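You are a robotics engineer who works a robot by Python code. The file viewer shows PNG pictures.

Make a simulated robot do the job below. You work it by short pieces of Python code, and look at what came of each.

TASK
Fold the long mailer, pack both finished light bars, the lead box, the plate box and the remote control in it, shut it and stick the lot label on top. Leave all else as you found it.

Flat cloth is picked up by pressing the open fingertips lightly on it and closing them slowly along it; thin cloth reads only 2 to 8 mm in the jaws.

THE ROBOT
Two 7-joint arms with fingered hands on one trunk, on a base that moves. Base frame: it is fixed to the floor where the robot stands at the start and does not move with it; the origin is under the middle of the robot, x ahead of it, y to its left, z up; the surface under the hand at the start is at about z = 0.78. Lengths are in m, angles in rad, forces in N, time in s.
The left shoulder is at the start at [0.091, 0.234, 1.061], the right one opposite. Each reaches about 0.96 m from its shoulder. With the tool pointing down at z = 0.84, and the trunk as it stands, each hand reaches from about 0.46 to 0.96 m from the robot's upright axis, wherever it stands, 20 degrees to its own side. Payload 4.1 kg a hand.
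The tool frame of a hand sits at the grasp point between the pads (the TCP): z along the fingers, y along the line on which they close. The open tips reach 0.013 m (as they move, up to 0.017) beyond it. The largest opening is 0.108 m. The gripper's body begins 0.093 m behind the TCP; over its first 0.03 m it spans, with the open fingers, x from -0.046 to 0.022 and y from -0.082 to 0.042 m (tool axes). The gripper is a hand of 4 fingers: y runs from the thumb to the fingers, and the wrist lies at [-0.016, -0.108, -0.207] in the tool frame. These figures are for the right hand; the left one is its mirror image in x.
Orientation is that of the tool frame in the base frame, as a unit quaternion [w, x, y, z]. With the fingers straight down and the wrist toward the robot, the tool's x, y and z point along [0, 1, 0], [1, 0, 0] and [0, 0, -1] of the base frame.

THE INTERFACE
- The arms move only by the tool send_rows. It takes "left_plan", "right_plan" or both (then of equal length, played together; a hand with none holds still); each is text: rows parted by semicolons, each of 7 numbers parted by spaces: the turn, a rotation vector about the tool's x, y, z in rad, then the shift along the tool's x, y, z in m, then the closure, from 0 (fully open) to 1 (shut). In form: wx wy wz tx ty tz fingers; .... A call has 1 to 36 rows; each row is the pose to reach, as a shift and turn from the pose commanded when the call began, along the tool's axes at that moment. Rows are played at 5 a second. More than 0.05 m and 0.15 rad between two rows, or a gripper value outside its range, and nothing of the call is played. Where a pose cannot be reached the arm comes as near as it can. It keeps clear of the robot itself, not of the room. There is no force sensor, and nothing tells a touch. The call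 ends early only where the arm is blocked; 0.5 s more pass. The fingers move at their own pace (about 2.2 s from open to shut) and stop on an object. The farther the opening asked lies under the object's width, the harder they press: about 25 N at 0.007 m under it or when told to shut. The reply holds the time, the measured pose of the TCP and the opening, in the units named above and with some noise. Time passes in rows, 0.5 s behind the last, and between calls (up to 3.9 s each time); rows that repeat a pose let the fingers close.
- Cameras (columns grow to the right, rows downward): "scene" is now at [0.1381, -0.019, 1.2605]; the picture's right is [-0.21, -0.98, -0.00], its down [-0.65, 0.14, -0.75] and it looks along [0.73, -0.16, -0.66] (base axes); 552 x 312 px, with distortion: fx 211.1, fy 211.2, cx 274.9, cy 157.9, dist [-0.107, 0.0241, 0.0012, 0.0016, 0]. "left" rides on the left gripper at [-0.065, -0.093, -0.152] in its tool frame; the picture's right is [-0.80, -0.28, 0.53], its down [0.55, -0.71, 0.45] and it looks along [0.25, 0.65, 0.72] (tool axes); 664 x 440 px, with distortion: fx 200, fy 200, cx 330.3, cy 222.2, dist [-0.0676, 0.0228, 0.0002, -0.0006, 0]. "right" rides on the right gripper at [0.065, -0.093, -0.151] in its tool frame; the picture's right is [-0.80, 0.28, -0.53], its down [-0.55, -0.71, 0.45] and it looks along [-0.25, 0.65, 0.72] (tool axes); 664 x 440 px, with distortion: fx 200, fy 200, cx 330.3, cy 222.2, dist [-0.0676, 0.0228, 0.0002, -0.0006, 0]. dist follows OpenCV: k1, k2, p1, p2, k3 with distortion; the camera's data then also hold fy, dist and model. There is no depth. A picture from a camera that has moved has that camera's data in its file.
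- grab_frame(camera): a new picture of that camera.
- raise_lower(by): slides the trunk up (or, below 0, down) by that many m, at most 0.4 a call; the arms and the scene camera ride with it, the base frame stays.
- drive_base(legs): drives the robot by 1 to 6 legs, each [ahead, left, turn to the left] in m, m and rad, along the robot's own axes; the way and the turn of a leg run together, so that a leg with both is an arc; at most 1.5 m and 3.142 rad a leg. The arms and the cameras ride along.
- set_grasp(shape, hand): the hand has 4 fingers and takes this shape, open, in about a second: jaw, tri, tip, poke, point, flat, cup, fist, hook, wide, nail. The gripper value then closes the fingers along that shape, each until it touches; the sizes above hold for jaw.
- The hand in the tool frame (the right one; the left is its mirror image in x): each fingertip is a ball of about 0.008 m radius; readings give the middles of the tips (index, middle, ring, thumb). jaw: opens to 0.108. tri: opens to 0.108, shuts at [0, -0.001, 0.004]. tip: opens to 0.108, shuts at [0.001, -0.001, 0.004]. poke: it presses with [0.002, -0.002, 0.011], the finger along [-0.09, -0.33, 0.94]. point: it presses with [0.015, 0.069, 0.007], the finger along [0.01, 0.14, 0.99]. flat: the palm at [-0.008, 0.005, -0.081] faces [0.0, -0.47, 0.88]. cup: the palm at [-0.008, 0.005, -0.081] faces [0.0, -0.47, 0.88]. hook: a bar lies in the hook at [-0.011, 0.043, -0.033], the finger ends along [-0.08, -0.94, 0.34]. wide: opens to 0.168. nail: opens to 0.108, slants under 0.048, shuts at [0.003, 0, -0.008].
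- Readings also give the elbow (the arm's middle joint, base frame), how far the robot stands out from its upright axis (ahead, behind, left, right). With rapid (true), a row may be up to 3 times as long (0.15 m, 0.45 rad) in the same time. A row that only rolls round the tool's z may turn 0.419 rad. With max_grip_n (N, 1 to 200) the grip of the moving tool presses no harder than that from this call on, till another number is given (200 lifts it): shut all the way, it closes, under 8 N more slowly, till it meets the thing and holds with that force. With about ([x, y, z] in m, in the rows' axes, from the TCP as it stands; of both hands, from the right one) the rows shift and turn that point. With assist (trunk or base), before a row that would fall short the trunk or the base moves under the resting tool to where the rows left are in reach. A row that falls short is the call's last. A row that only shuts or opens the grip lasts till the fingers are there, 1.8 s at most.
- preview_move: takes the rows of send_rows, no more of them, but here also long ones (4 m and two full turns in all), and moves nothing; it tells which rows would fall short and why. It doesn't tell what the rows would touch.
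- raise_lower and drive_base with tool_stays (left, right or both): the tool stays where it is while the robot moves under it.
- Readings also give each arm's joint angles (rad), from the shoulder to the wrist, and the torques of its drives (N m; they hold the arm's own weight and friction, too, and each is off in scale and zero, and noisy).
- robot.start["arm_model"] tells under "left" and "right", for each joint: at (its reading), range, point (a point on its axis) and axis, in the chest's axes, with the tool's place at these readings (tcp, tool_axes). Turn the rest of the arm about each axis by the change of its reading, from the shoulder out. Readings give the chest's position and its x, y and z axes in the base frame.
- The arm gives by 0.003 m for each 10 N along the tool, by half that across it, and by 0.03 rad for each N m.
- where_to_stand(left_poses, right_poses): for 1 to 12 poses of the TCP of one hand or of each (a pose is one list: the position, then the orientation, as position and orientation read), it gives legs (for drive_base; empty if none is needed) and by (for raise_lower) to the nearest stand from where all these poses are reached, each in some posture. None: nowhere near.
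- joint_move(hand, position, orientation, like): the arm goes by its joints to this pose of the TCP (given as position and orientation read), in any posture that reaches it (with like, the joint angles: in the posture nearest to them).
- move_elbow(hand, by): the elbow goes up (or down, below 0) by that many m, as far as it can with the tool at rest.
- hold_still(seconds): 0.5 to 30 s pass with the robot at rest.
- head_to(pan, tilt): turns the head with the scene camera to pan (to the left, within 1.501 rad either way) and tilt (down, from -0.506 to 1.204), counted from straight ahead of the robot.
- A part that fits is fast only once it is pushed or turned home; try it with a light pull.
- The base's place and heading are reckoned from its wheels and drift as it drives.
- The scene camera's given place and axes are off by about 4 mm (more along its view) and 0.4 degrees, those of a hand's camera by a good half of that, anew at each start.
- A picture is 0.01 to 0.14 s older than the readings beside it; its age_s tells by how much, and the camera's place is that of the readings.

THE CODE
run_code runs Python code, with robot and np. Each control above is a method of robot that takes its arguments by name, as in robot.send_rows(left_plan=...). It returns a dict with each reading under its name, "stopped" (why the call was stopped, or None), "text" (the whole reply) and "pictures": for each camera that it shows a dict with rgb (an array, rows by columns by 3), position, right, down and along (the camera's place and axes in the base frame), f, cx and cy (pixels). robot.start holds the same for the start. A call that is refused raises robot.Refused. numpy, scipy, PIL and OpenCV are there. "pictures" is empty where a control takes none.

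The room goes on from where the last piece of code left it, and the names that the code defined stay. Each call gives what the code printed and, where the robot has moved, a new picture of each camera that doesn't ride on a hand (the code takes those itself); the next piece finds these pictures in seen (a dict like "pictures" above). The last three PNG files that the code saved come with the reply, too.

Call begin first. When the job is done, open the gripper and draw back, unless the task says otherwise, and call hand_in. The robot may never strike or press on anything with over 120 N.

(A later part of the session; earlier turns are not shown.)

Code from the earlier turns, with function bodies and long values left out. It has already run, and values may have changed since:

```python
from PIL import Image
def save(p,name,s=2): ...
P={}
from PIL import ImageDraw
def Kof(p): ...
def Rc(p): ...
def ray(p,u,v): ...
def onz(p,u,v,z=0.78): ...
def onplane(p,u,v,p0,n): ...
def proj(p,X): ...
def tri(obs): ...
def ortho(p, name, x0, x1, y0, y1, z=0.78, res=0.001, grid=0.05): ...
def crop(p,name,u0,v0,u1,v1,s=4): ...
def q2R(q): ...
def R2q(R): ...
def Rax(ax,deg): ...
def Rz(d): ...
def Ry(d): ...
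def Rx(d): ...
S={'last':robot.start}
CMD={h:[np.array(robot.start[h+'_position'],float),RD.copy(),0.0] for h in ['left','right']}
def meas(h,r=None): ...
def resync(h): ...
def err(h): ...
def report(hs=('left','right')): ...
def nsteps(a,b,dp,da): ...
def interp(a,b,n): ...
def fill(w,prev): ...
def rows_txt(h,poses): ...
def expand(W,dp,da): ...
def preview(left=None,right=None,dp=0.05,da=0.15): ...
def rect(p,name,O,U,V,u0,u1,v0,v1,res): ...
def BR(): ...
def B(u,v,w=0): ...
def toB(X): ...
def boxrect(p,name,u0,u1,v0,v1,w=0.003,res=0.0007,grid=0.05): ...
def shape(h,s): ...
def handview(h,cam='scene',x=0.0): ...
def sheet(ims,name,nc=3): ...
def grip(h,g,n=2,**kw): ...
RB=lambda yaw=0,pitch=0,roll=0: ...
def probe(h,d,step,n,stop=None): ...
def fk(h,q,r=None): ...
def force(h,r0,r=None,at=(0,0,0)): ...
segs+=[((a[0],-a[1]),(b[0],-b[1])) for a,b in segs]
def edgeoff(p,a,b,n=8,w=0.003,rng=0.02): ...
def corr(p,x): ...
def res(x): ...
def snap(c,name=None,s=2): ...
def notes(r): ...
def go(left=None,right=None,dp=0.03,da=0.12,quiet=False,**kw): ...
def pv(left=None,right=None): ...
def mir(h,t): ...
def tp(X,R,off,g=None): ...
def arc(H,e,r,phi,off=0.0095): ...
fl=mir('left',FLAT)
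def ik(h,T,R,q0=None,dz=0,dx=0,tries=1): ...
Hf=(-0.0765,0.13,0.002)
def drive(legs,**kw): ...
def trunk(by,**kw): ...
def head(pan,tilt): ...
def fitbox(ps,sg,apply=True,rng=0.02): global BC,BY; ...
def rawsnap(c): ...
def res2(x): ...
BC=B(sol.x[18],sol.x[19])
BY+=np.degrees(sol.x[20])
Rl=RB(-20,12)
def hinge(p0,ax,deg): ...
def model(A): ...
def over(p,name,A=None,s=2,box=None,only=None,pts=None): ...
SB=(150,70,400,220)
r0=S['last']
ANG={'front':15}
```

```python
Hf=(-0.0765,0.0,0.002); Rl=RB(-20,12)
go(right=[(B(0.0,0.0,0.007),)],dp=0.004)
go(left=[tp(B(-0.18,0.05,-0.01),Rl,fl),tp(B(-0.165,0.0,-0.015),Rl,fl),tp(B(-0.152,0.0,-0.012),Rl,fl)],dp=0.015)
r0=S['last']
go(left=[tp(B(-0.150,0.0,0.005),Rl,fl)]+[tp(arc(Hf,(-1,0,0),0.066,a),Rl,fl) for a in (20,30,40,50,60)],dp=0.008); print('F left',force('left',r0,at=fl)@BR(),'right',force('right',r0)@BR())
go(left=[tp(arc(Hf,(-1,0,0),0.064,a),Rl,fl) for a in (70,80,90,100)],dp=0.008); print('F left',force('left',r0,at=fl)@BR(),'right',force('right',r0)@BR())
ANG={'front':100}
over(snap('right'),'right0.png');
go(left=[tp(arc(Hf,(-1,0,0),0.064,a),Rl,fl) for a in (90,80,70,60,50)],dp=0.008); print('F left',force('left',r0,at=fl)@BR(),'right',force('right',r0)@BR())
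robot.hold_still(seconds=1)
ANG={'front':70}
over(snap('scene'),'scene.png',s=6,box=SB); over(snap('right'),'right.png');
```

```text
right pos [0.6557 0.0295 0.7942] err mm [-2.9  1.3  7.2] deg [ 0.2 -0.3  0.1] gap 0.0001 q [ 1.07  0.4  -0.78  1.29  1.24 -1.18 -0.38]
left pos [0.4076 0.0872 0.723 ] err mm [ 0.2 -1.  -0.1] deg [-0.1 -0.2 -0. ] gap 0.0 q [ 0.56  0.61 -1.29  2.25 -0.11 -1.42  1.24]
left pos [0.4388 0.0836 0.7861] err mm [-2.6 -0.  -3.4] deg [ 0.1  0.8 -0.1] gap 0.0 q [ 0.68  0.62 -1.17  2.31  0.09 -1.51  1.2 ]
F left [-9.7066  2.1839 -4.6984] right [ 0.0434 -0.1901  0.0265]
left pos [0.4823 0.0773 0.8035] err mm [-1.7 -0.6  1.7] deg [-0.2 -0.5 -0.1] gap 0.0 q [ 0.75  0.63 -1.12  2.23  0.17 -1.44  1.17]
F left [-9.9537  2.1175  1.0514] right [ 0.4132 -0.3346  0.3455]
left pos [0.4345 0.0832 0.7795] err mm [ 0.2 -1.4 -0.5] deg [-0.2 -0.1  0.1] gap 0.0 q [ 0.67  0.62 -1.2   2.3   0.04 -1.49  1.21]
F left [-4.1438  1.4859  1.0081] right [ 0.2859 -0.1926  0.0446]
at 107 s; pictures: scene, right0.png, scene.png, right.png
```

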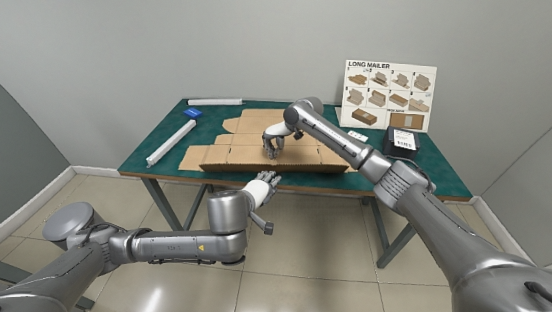

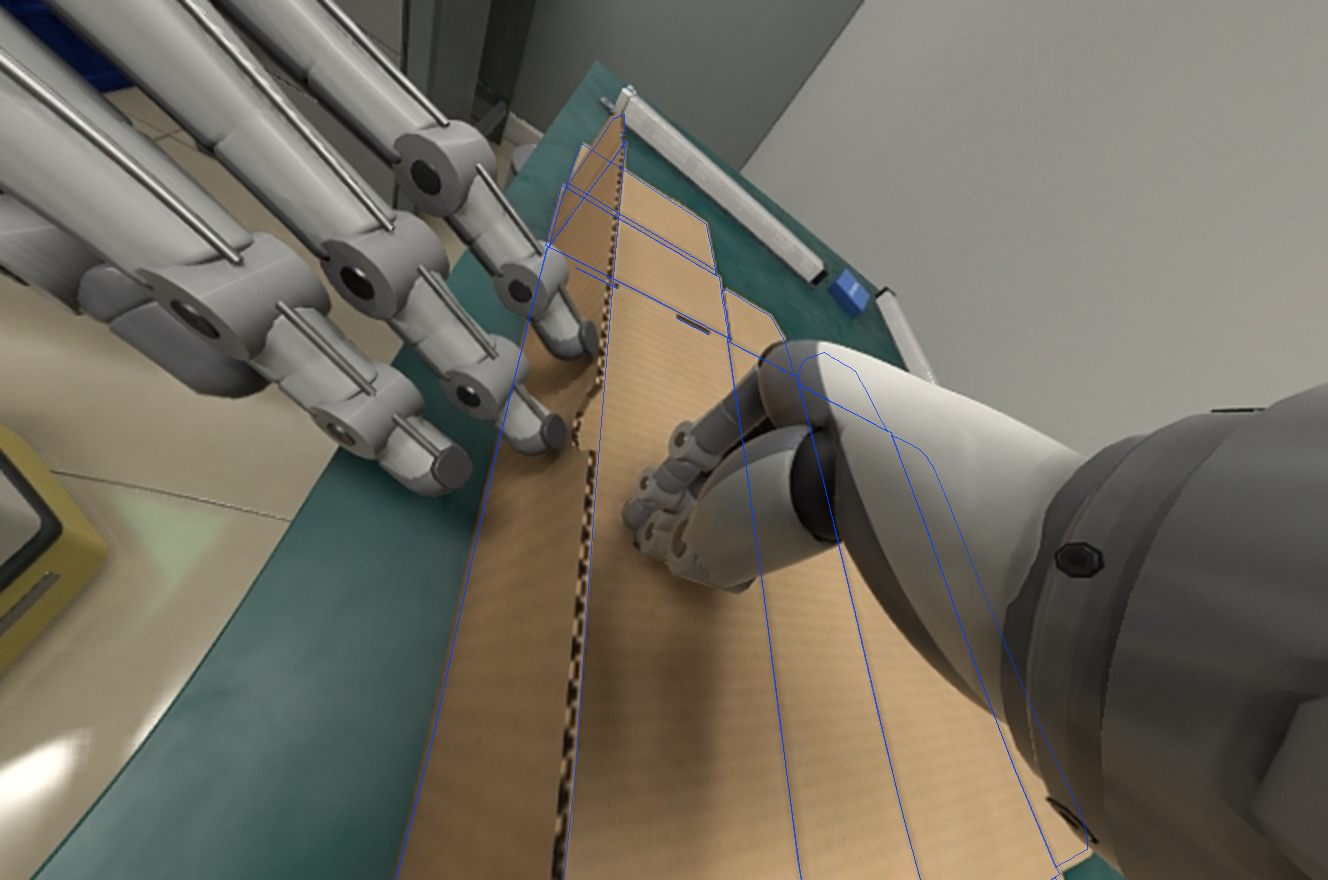

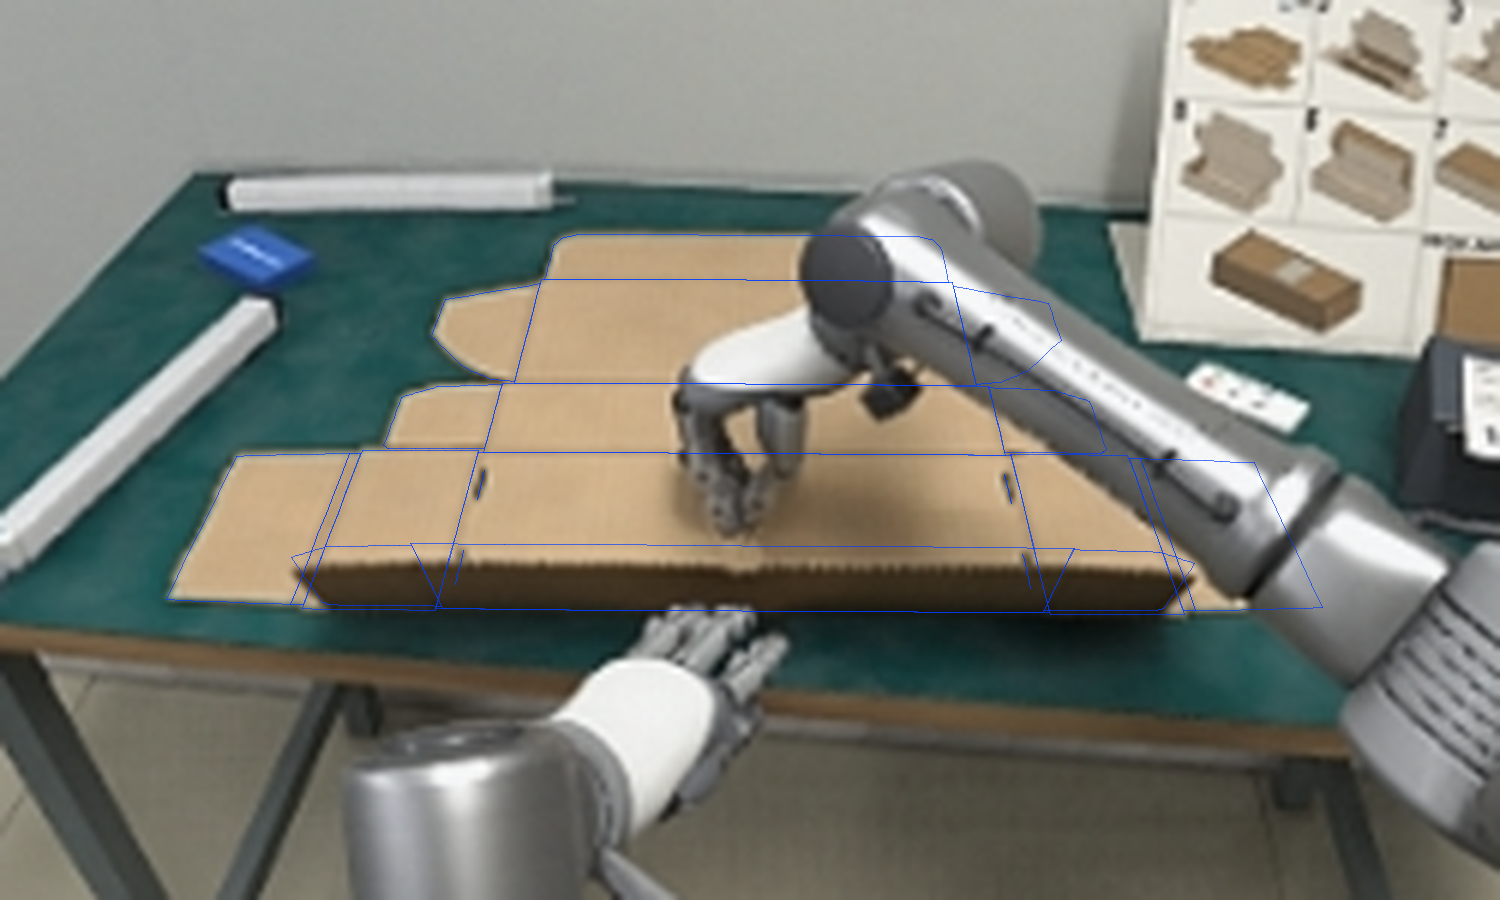

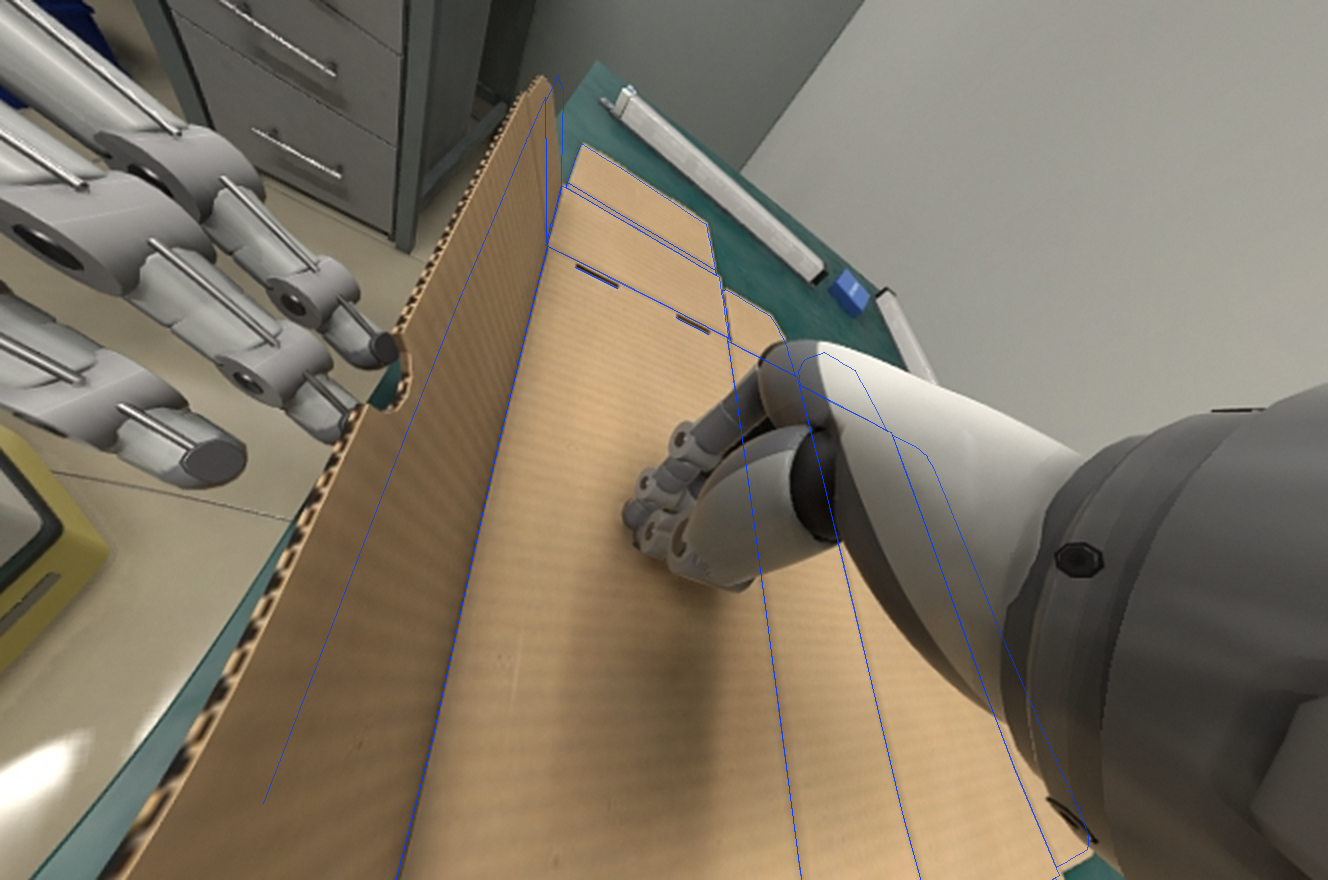

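```python
def ang_from(p,name,pt,uv,A=None,rng=(-20,190)):
    # angle of hinge `name` so that flat point pt=(panel,u,v) (or a pair of points: an edge) lies at pixel uv
    A=dict(ANG if A is None else A); best=None
    for a in np.arange(*rng,0.5):
        A[name]=a; M=model(A)[pt[0]][0]
        Q=np.array([pt[1]]) if len(pt)==2 else np.linspace(pt[1],pt[2],80)
        X=np.c_[Q,np.full(len(Q),0.0015),np.ones(len(Q))]@M.T[:,:3]
        d=np.linalg.norm(proj(p,BC+X@BR().T)-uv,axis=1)
        if np.isfinite(d).any() and (best is None or np.nanmin(d)<best[1]): best=(a,np.nanmin(d))
    return best
FE=('front',(-0.159,-0.18),(-0.159,0.18))
print(ang_from(P['right'],'front',FE,(358/2,410/2),rng=(30,120)))
a=P['right']['rgb'].astype(float); robot.hold_still(seconds=15); b=snap('right')
sheet([Image.fromarray(a[150:260,130:260].astype(np.uint8)).resize((650,550)),Image.fromarray(b['rgb'][150:260,130:260]).resize((650,550))],'cmp.png',2)
go(right=[(B(0.0,0.0,0.025),),(B(0.025,0.0,0.025),)],dp=0.01);go(right=[(B(0.025,0.0,0.007),)],dp=0.005)
go(left=[tp(arc(Hf,(-1,0,0),0.064,a),RB(-20,12-max(0,a-100)*0.4),fl) for a in (60,70,80,90,100,110,120,131)],dp=0.008)
ANG={'front':130}
over(snap('right'),'right0.png');
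go(left=[tp(arc(Hf,(-1,0,0),0.064,a),RB(-20,12-max(0,a-100)*0.4),fl) for a in (120,110,100,90,80,70,60)],dp=0.008)
robot.hold_still(seconds=1)
ANG={'front':87}
over(snap('right'),'right.png');
```

```text
(np.float64(61.5), np.float64(2.3367134323791006))
right pos [0.6827 0.0259 0.8075] err mm [-0.7  1.   2.5] deg [-0.1  0.  -0.1] gap 0.0001 q [ 1.13  0.37 -0.76  1.16  1.28 -1.19 -0.44]
right pos [0.6832 0.0253 0.7964] err mm [-0.2  0.4  9.4] deg [ 0.2 -0.3 -0.1] gap 0.0001 q [ 1.12  0.35 -0.77  1.13  1.28 -1.17 -0.47]
left pos [0.5101 0.0751 0.8163] err mm [-0.3 -1.6  0.6] deg [-0.3 -0.7 -0.4] gap 0.0 q [ 0.89  0.61 -1.03  2.12  0.54 -1.52  1.09]
left pos [0.4434 0.0838 0.7921] err mm [1.  0.3 4.3] deg [-0.8 -2.2  0. ] gap 0.0 q [ 0.68  0.62 -1.18  2.3   0.03 -1.48  1.2 ]
at 133 s; pictures: scene, cmp.png, right0.png, right.png
```

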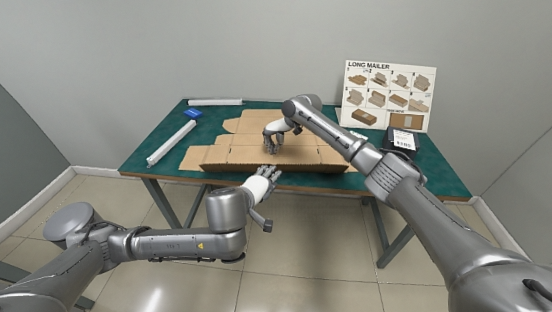

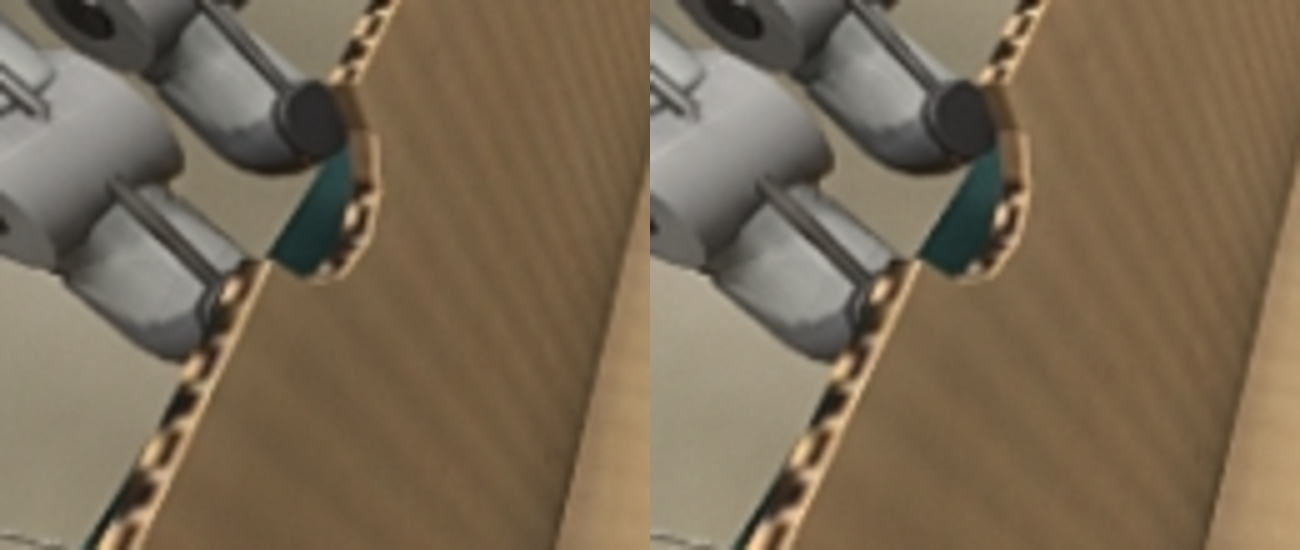

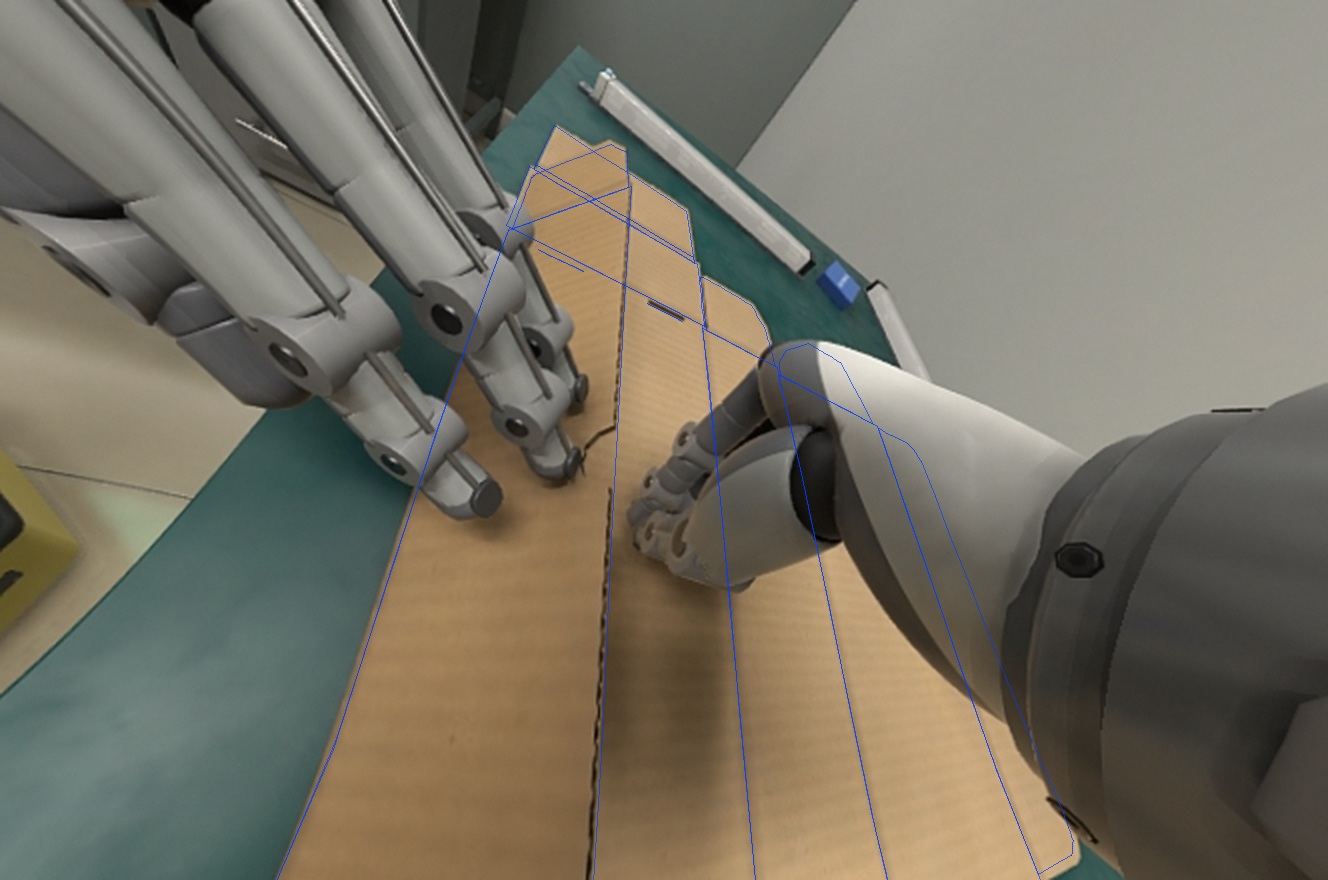

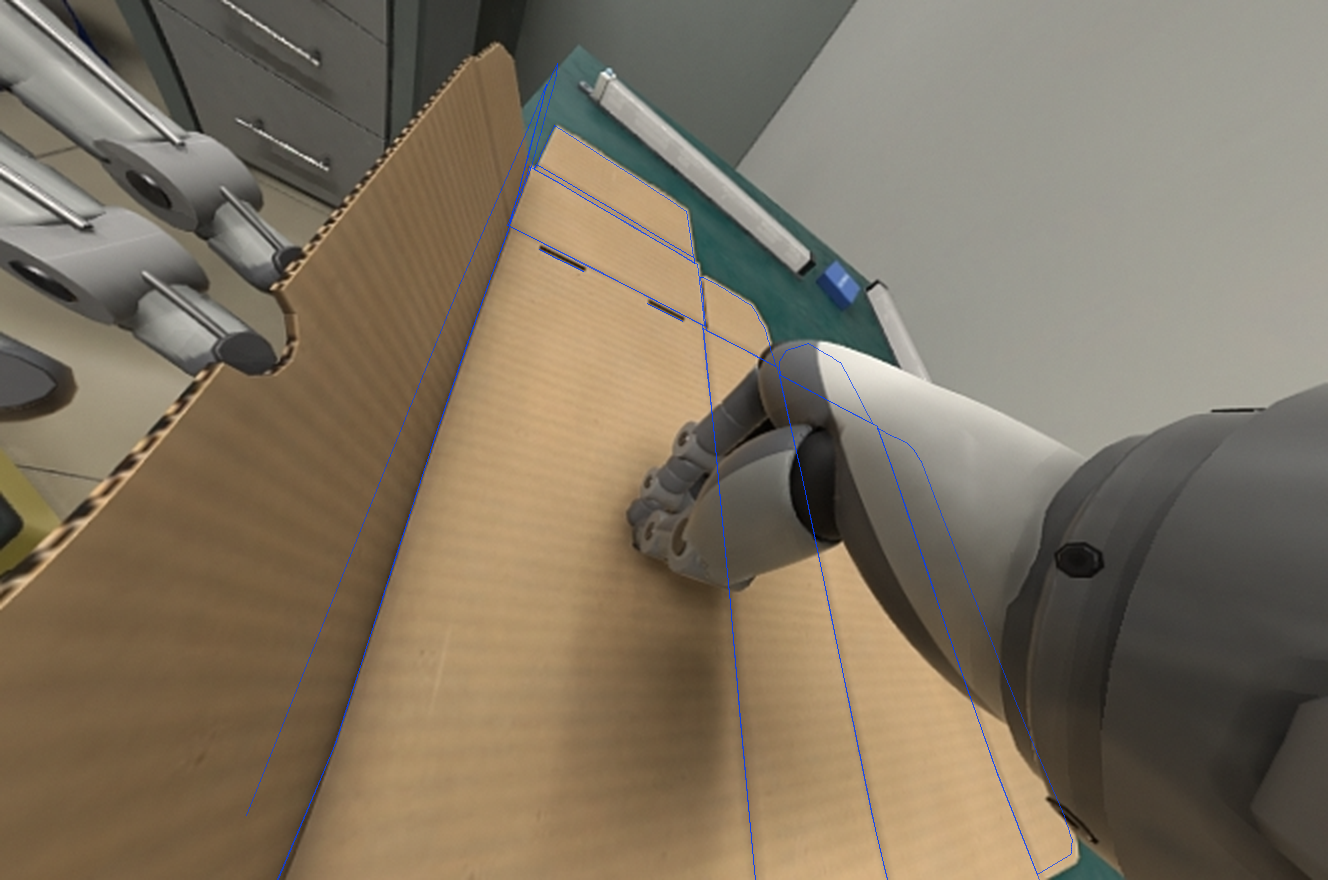

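```python
print(ang_from(P['right'],'front',FE,(215/2,368/2),rng=(30,120)))
go(left=[(CMD['left'][0]+[0,0,0.035],),(CMD['left'][0]+[-0.02,0,0.04],)],dp=0.008)
robot.hold_still(seconds=1)
ANG={'front':70}
over(snap('right'),'right.png');
```

```text
(np.float64(62.5), np.float64(1.411454521390928))
left pos [0.4225 0.084  0.8265] err mm [ 0.1  0.5 -1.3] deg [-0.  -0.3 -0. ] gap 0.0 q [ 0.74  0.61 -1.16  2.41  0.13 -1.63  1.21]
at 136 s; pictures: scene, right.png
```

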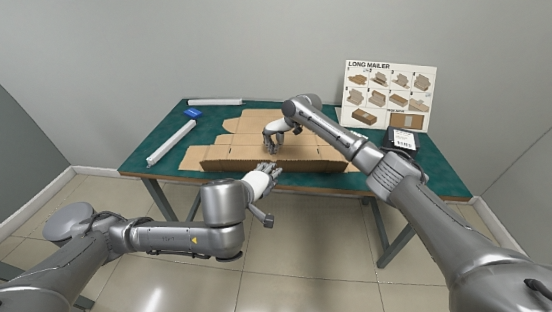

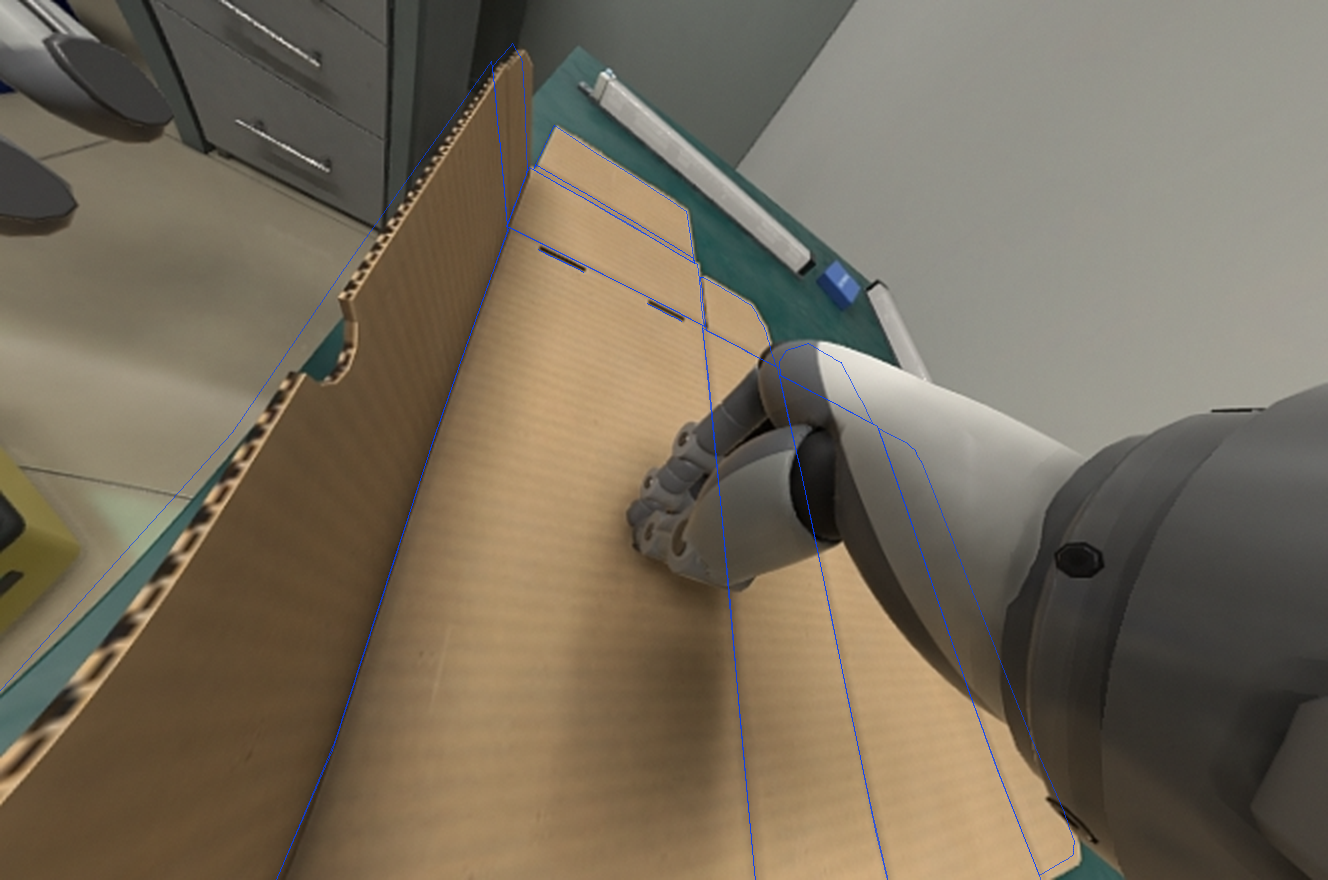

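```python
print(ang_from(P['right'],'front',FE,(297/2,376/2),rng=(30,120)))
Hf=(-0.0765,0.03,0.002)
go(left=[tp(B(-0.135,0.03,0.06),Rl,fl)]+[tp(arc(Hf,(-1,0,0),0.058,a),RB(-20,12-max(0,a-100)*0.4),fl) for a in (70,80,90,100,110,120,133)],dp=0.008)
ANG={'front':130}
over(snap('right'),'right0.png');
go(left=[tp(arc(Hf,(-1,0,0),0.058,a),RB(-20,12-max(0,a-100)*0.4),fl) for a in (120,110,100,90)]+[tp(B(-0.13,0.03,0.062),Rl,fl)],dp=0.008)
robot.hold_still(seconds=1)
ANG={'front':87}
over(snap('right'),'right.png');
```

```text
(np.float64(73.0), np.float64(1.1340660229455983))
left pos [0.51   0.1068 0.8127] err mm [-2.  -0.1  1. ] deg [-0.  -0.6 -0.3] gap 0.0 q [ 0.88  0.7  -1.04  2.16  0.57 -1.48  1.09]
left pos [0.4314 0.1167 0.797 ] err mm [-1.8  1.7 -0.1] deg [ 0.1 -0.2 -0. ] gap 0.0 q [ 0.65  0.7  -1.16  2.39  0.08 -1.5   1.19]
at 145 s; pictures: scene, right0.png, right.png
```

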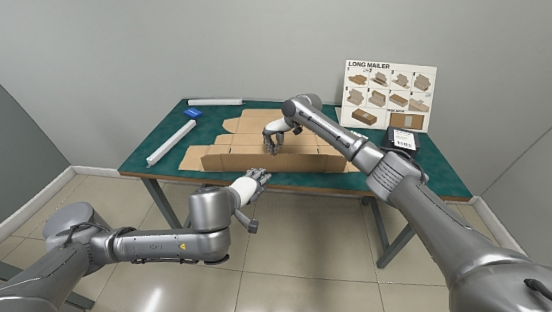

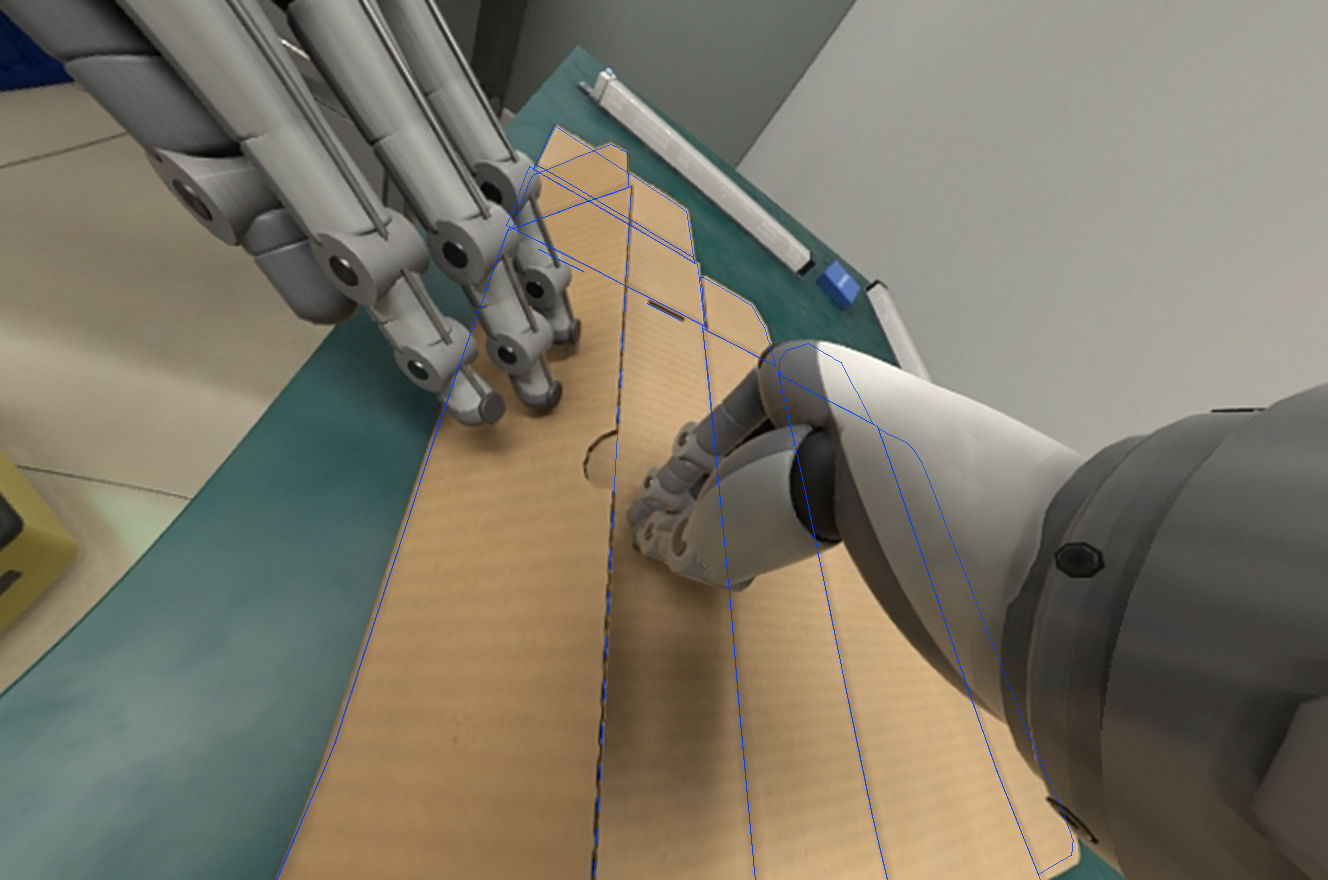

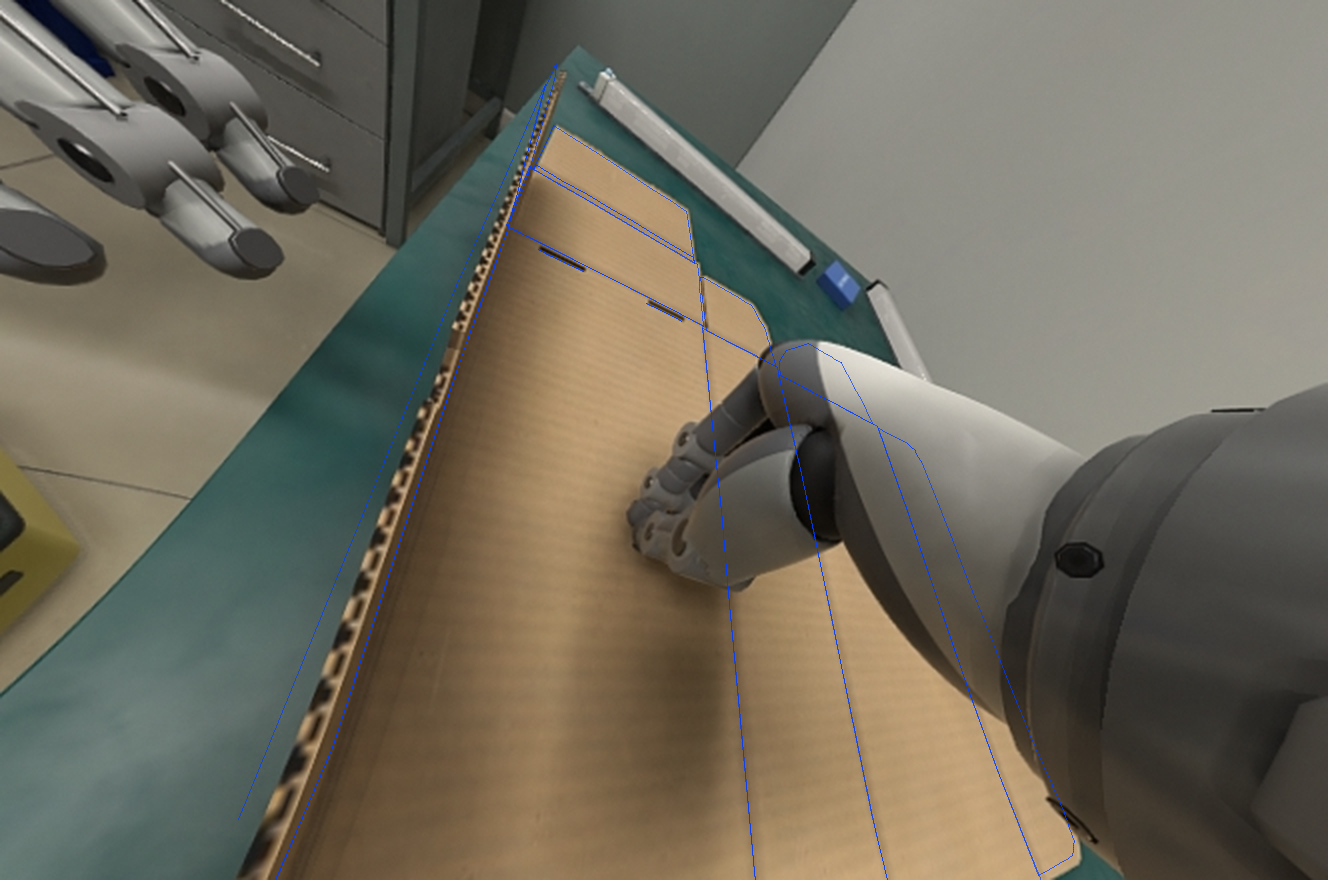

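```python
ANG={'front':90}
go(left=[tp(B(-0.13,0.15,0.13),RB(-20,5),fl),(B(-0.05,0.25,0.2),RB(-20))],right=[(B(0.025,0.0,0.13),),(B(-0.05,-0.2,0.2),RB(40))])
go(left=[(B(-0.05,0.25,0.2),RB(-60,-40))],right=[(B(-0.05,-0.2,0.2),RB(60,-40))])
head(0,1.2); p1=snap('scene','scene.png',2); p2=snap('left','left.png'); p3=snap('right','right.png'); head(0,0.72)
print(S['last']['stands out'])
```

```text
left pos [0.6436 0.2828 0.9796] err mm [ 1.   0.1 -0.4] deg [ 0.2 -0.  -0.2] gap 0.0 q [ 0.88  0.74 -0.3   1.9   0.91 -1.71  0.44]
right pos [ 0.5814 -0.1612  0.9801] err mm [-0.8  2.   0.1] deg [-0.2  0.1  0.1] gap 0.0001 q [ 1.01  0.89 -0.55  1.86  1.24 -1.44  0.27]
left pos [0.6435 0.2829 0.9808] err mm [0.9 0.2 0.8] deg [ 0.3 -0.1  0.1] gap 0.0 q [ 1.4   0.78 -1.02  1.37  1.51 -1.82 -0.2 ]
right pos [ 0.5808 -0.1631  0.9822] err mm [-1.4  0.1  2.2] deg [ 0.2  0.2 -0.2] gap 0.0001 q [ 1.44  0.71 -1.04  1.35  1.52 -1.82 -0.13]
[0.785, 0.289, 0.472, 0.443]
at 154 s; pictures: scene, scene.png, left.png, right.png
```

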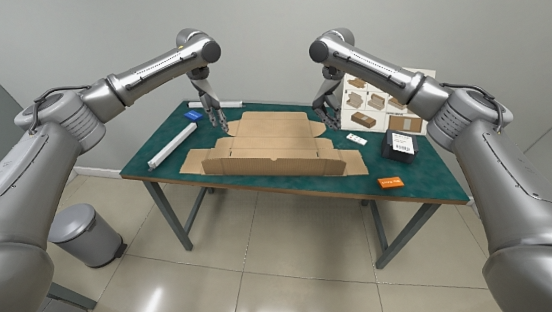

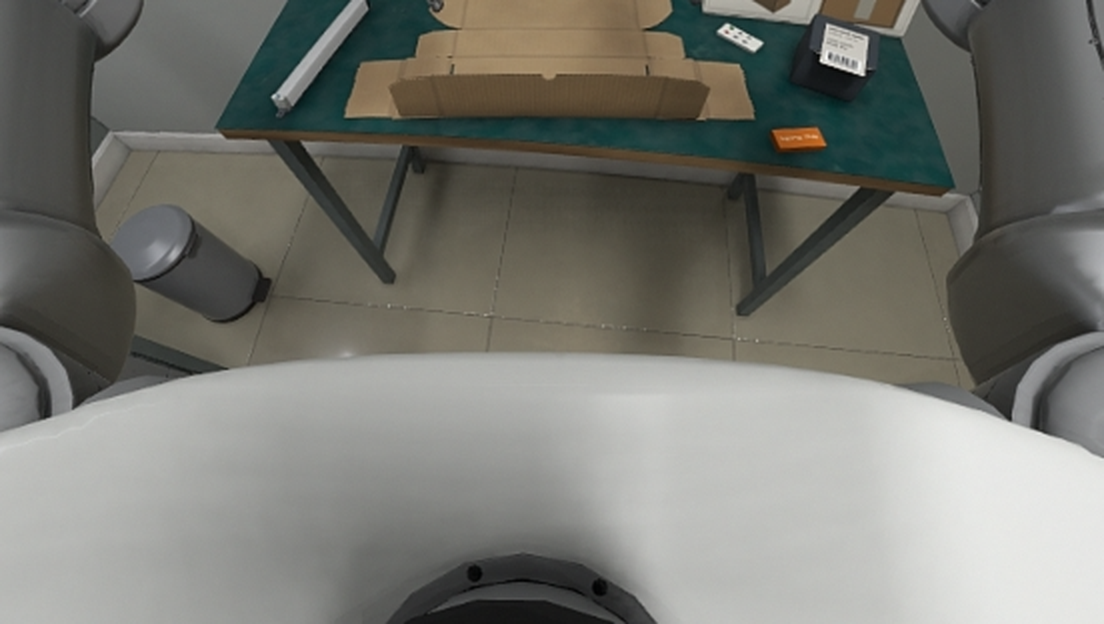

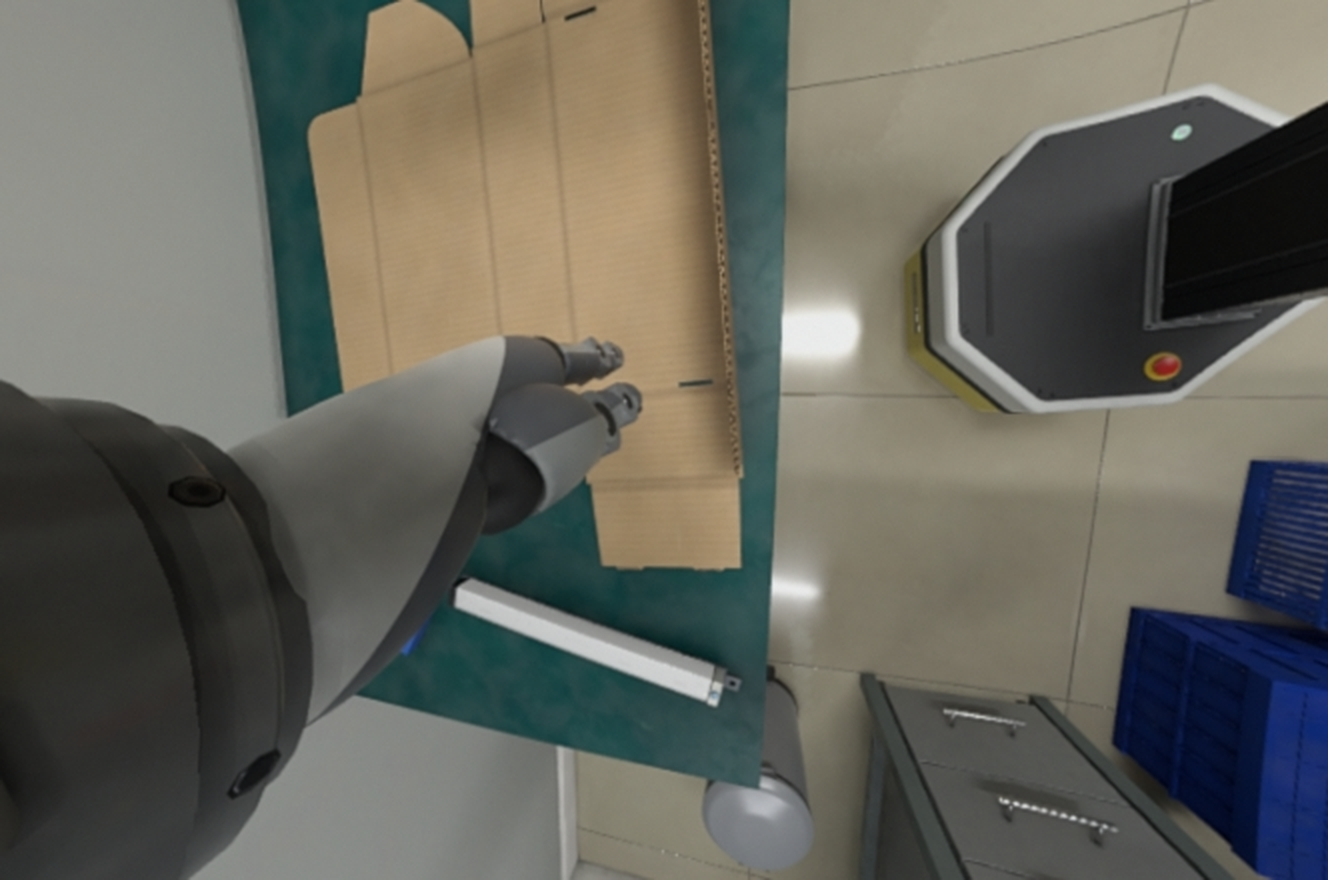

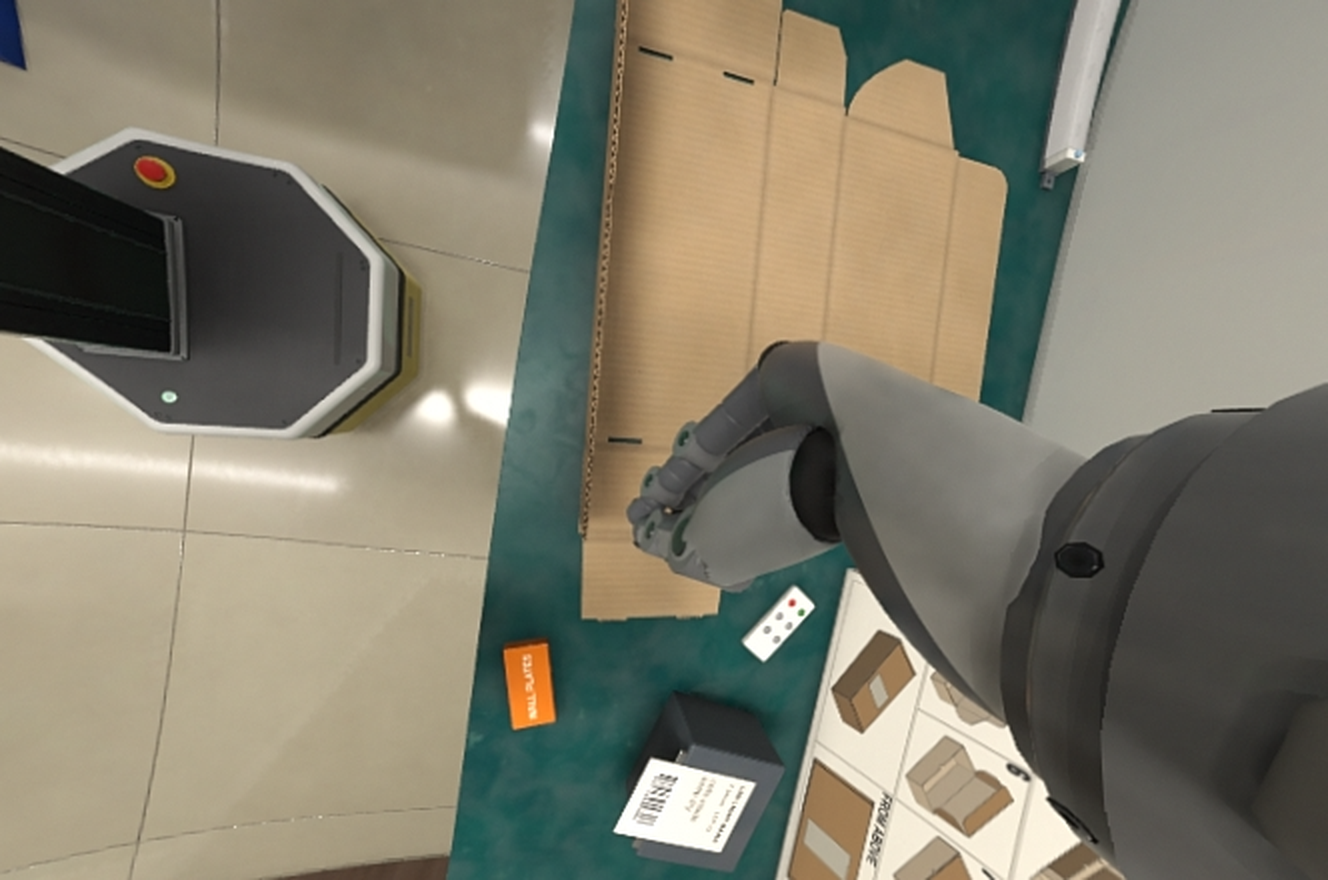

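```python
go(left=[(B(-0.10,0.15,0.2),RB(-10,-10))],right=[(B(-0.10,-0.15,0.2),RB(20,-10))],quiet=True)
drive([[0.28,0,0]]); trunk(-0.04)
head(0,0.72)
ps=[snap(c) for c in ['scene','left','right']]
sg=[s for s in segs if s[0][0]>-0.1]
for p in ps:
    try: fitbox([p],sg,False)
    except Exception as e: print(e)
fitbox(ps,sg); print(BC,BY)
shape('left','nail'); grip('left',0.6); print(S['last']['left_fingertips'],S['last']['left_finger_gap'])
pv(right=[(B(0.255,-0.09,0.08),RB(10,25)),(B(0.255,-0.09,0.01),RB(10,25))])
pv(left=[(B(0.38,0.08,0.08),RB(0,-12)),(B(0.38,0.08,0.0),RB(0,-12))])
over(snap('scene'),'scene.png',s=3);
```

```text
[] None [0.1951, 0.0926, -0.138]
[] None [0.1981, 0.0908, 1.0827]
fit n 128 du,dv mm [-2.6055 -0.5877] deg -0.14948323659165702 rms 0.8029595056779851
fit n 79 du,dv mm [-0.7268  0.9532] deg -0.3500658831726348 rms 0.2808306957403894
fit n 64 du,dv mm [-1.9076 -0.1434] deg -0.1601298077533209 rms 0.3692713677590988
fit n 271 du,dv mm [-1.7735 -0.116 ] deg -0.19354255187606165 rms 0.9146935102488856
[0.6568 0.0284 0.78  ] -7.902275384899215
[[-0.0009, 0.023, -0.0097], [0.0098, -0.0033, -0.0531], [0.0265, -0.0079, -0.062], [0.0017, -0.0271, -0.0087]] 0.0369
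3 rows: ['every row is in reach']
3 rows: ['every row is in reach']
at 166 s; pictures: scene, scene.png
```

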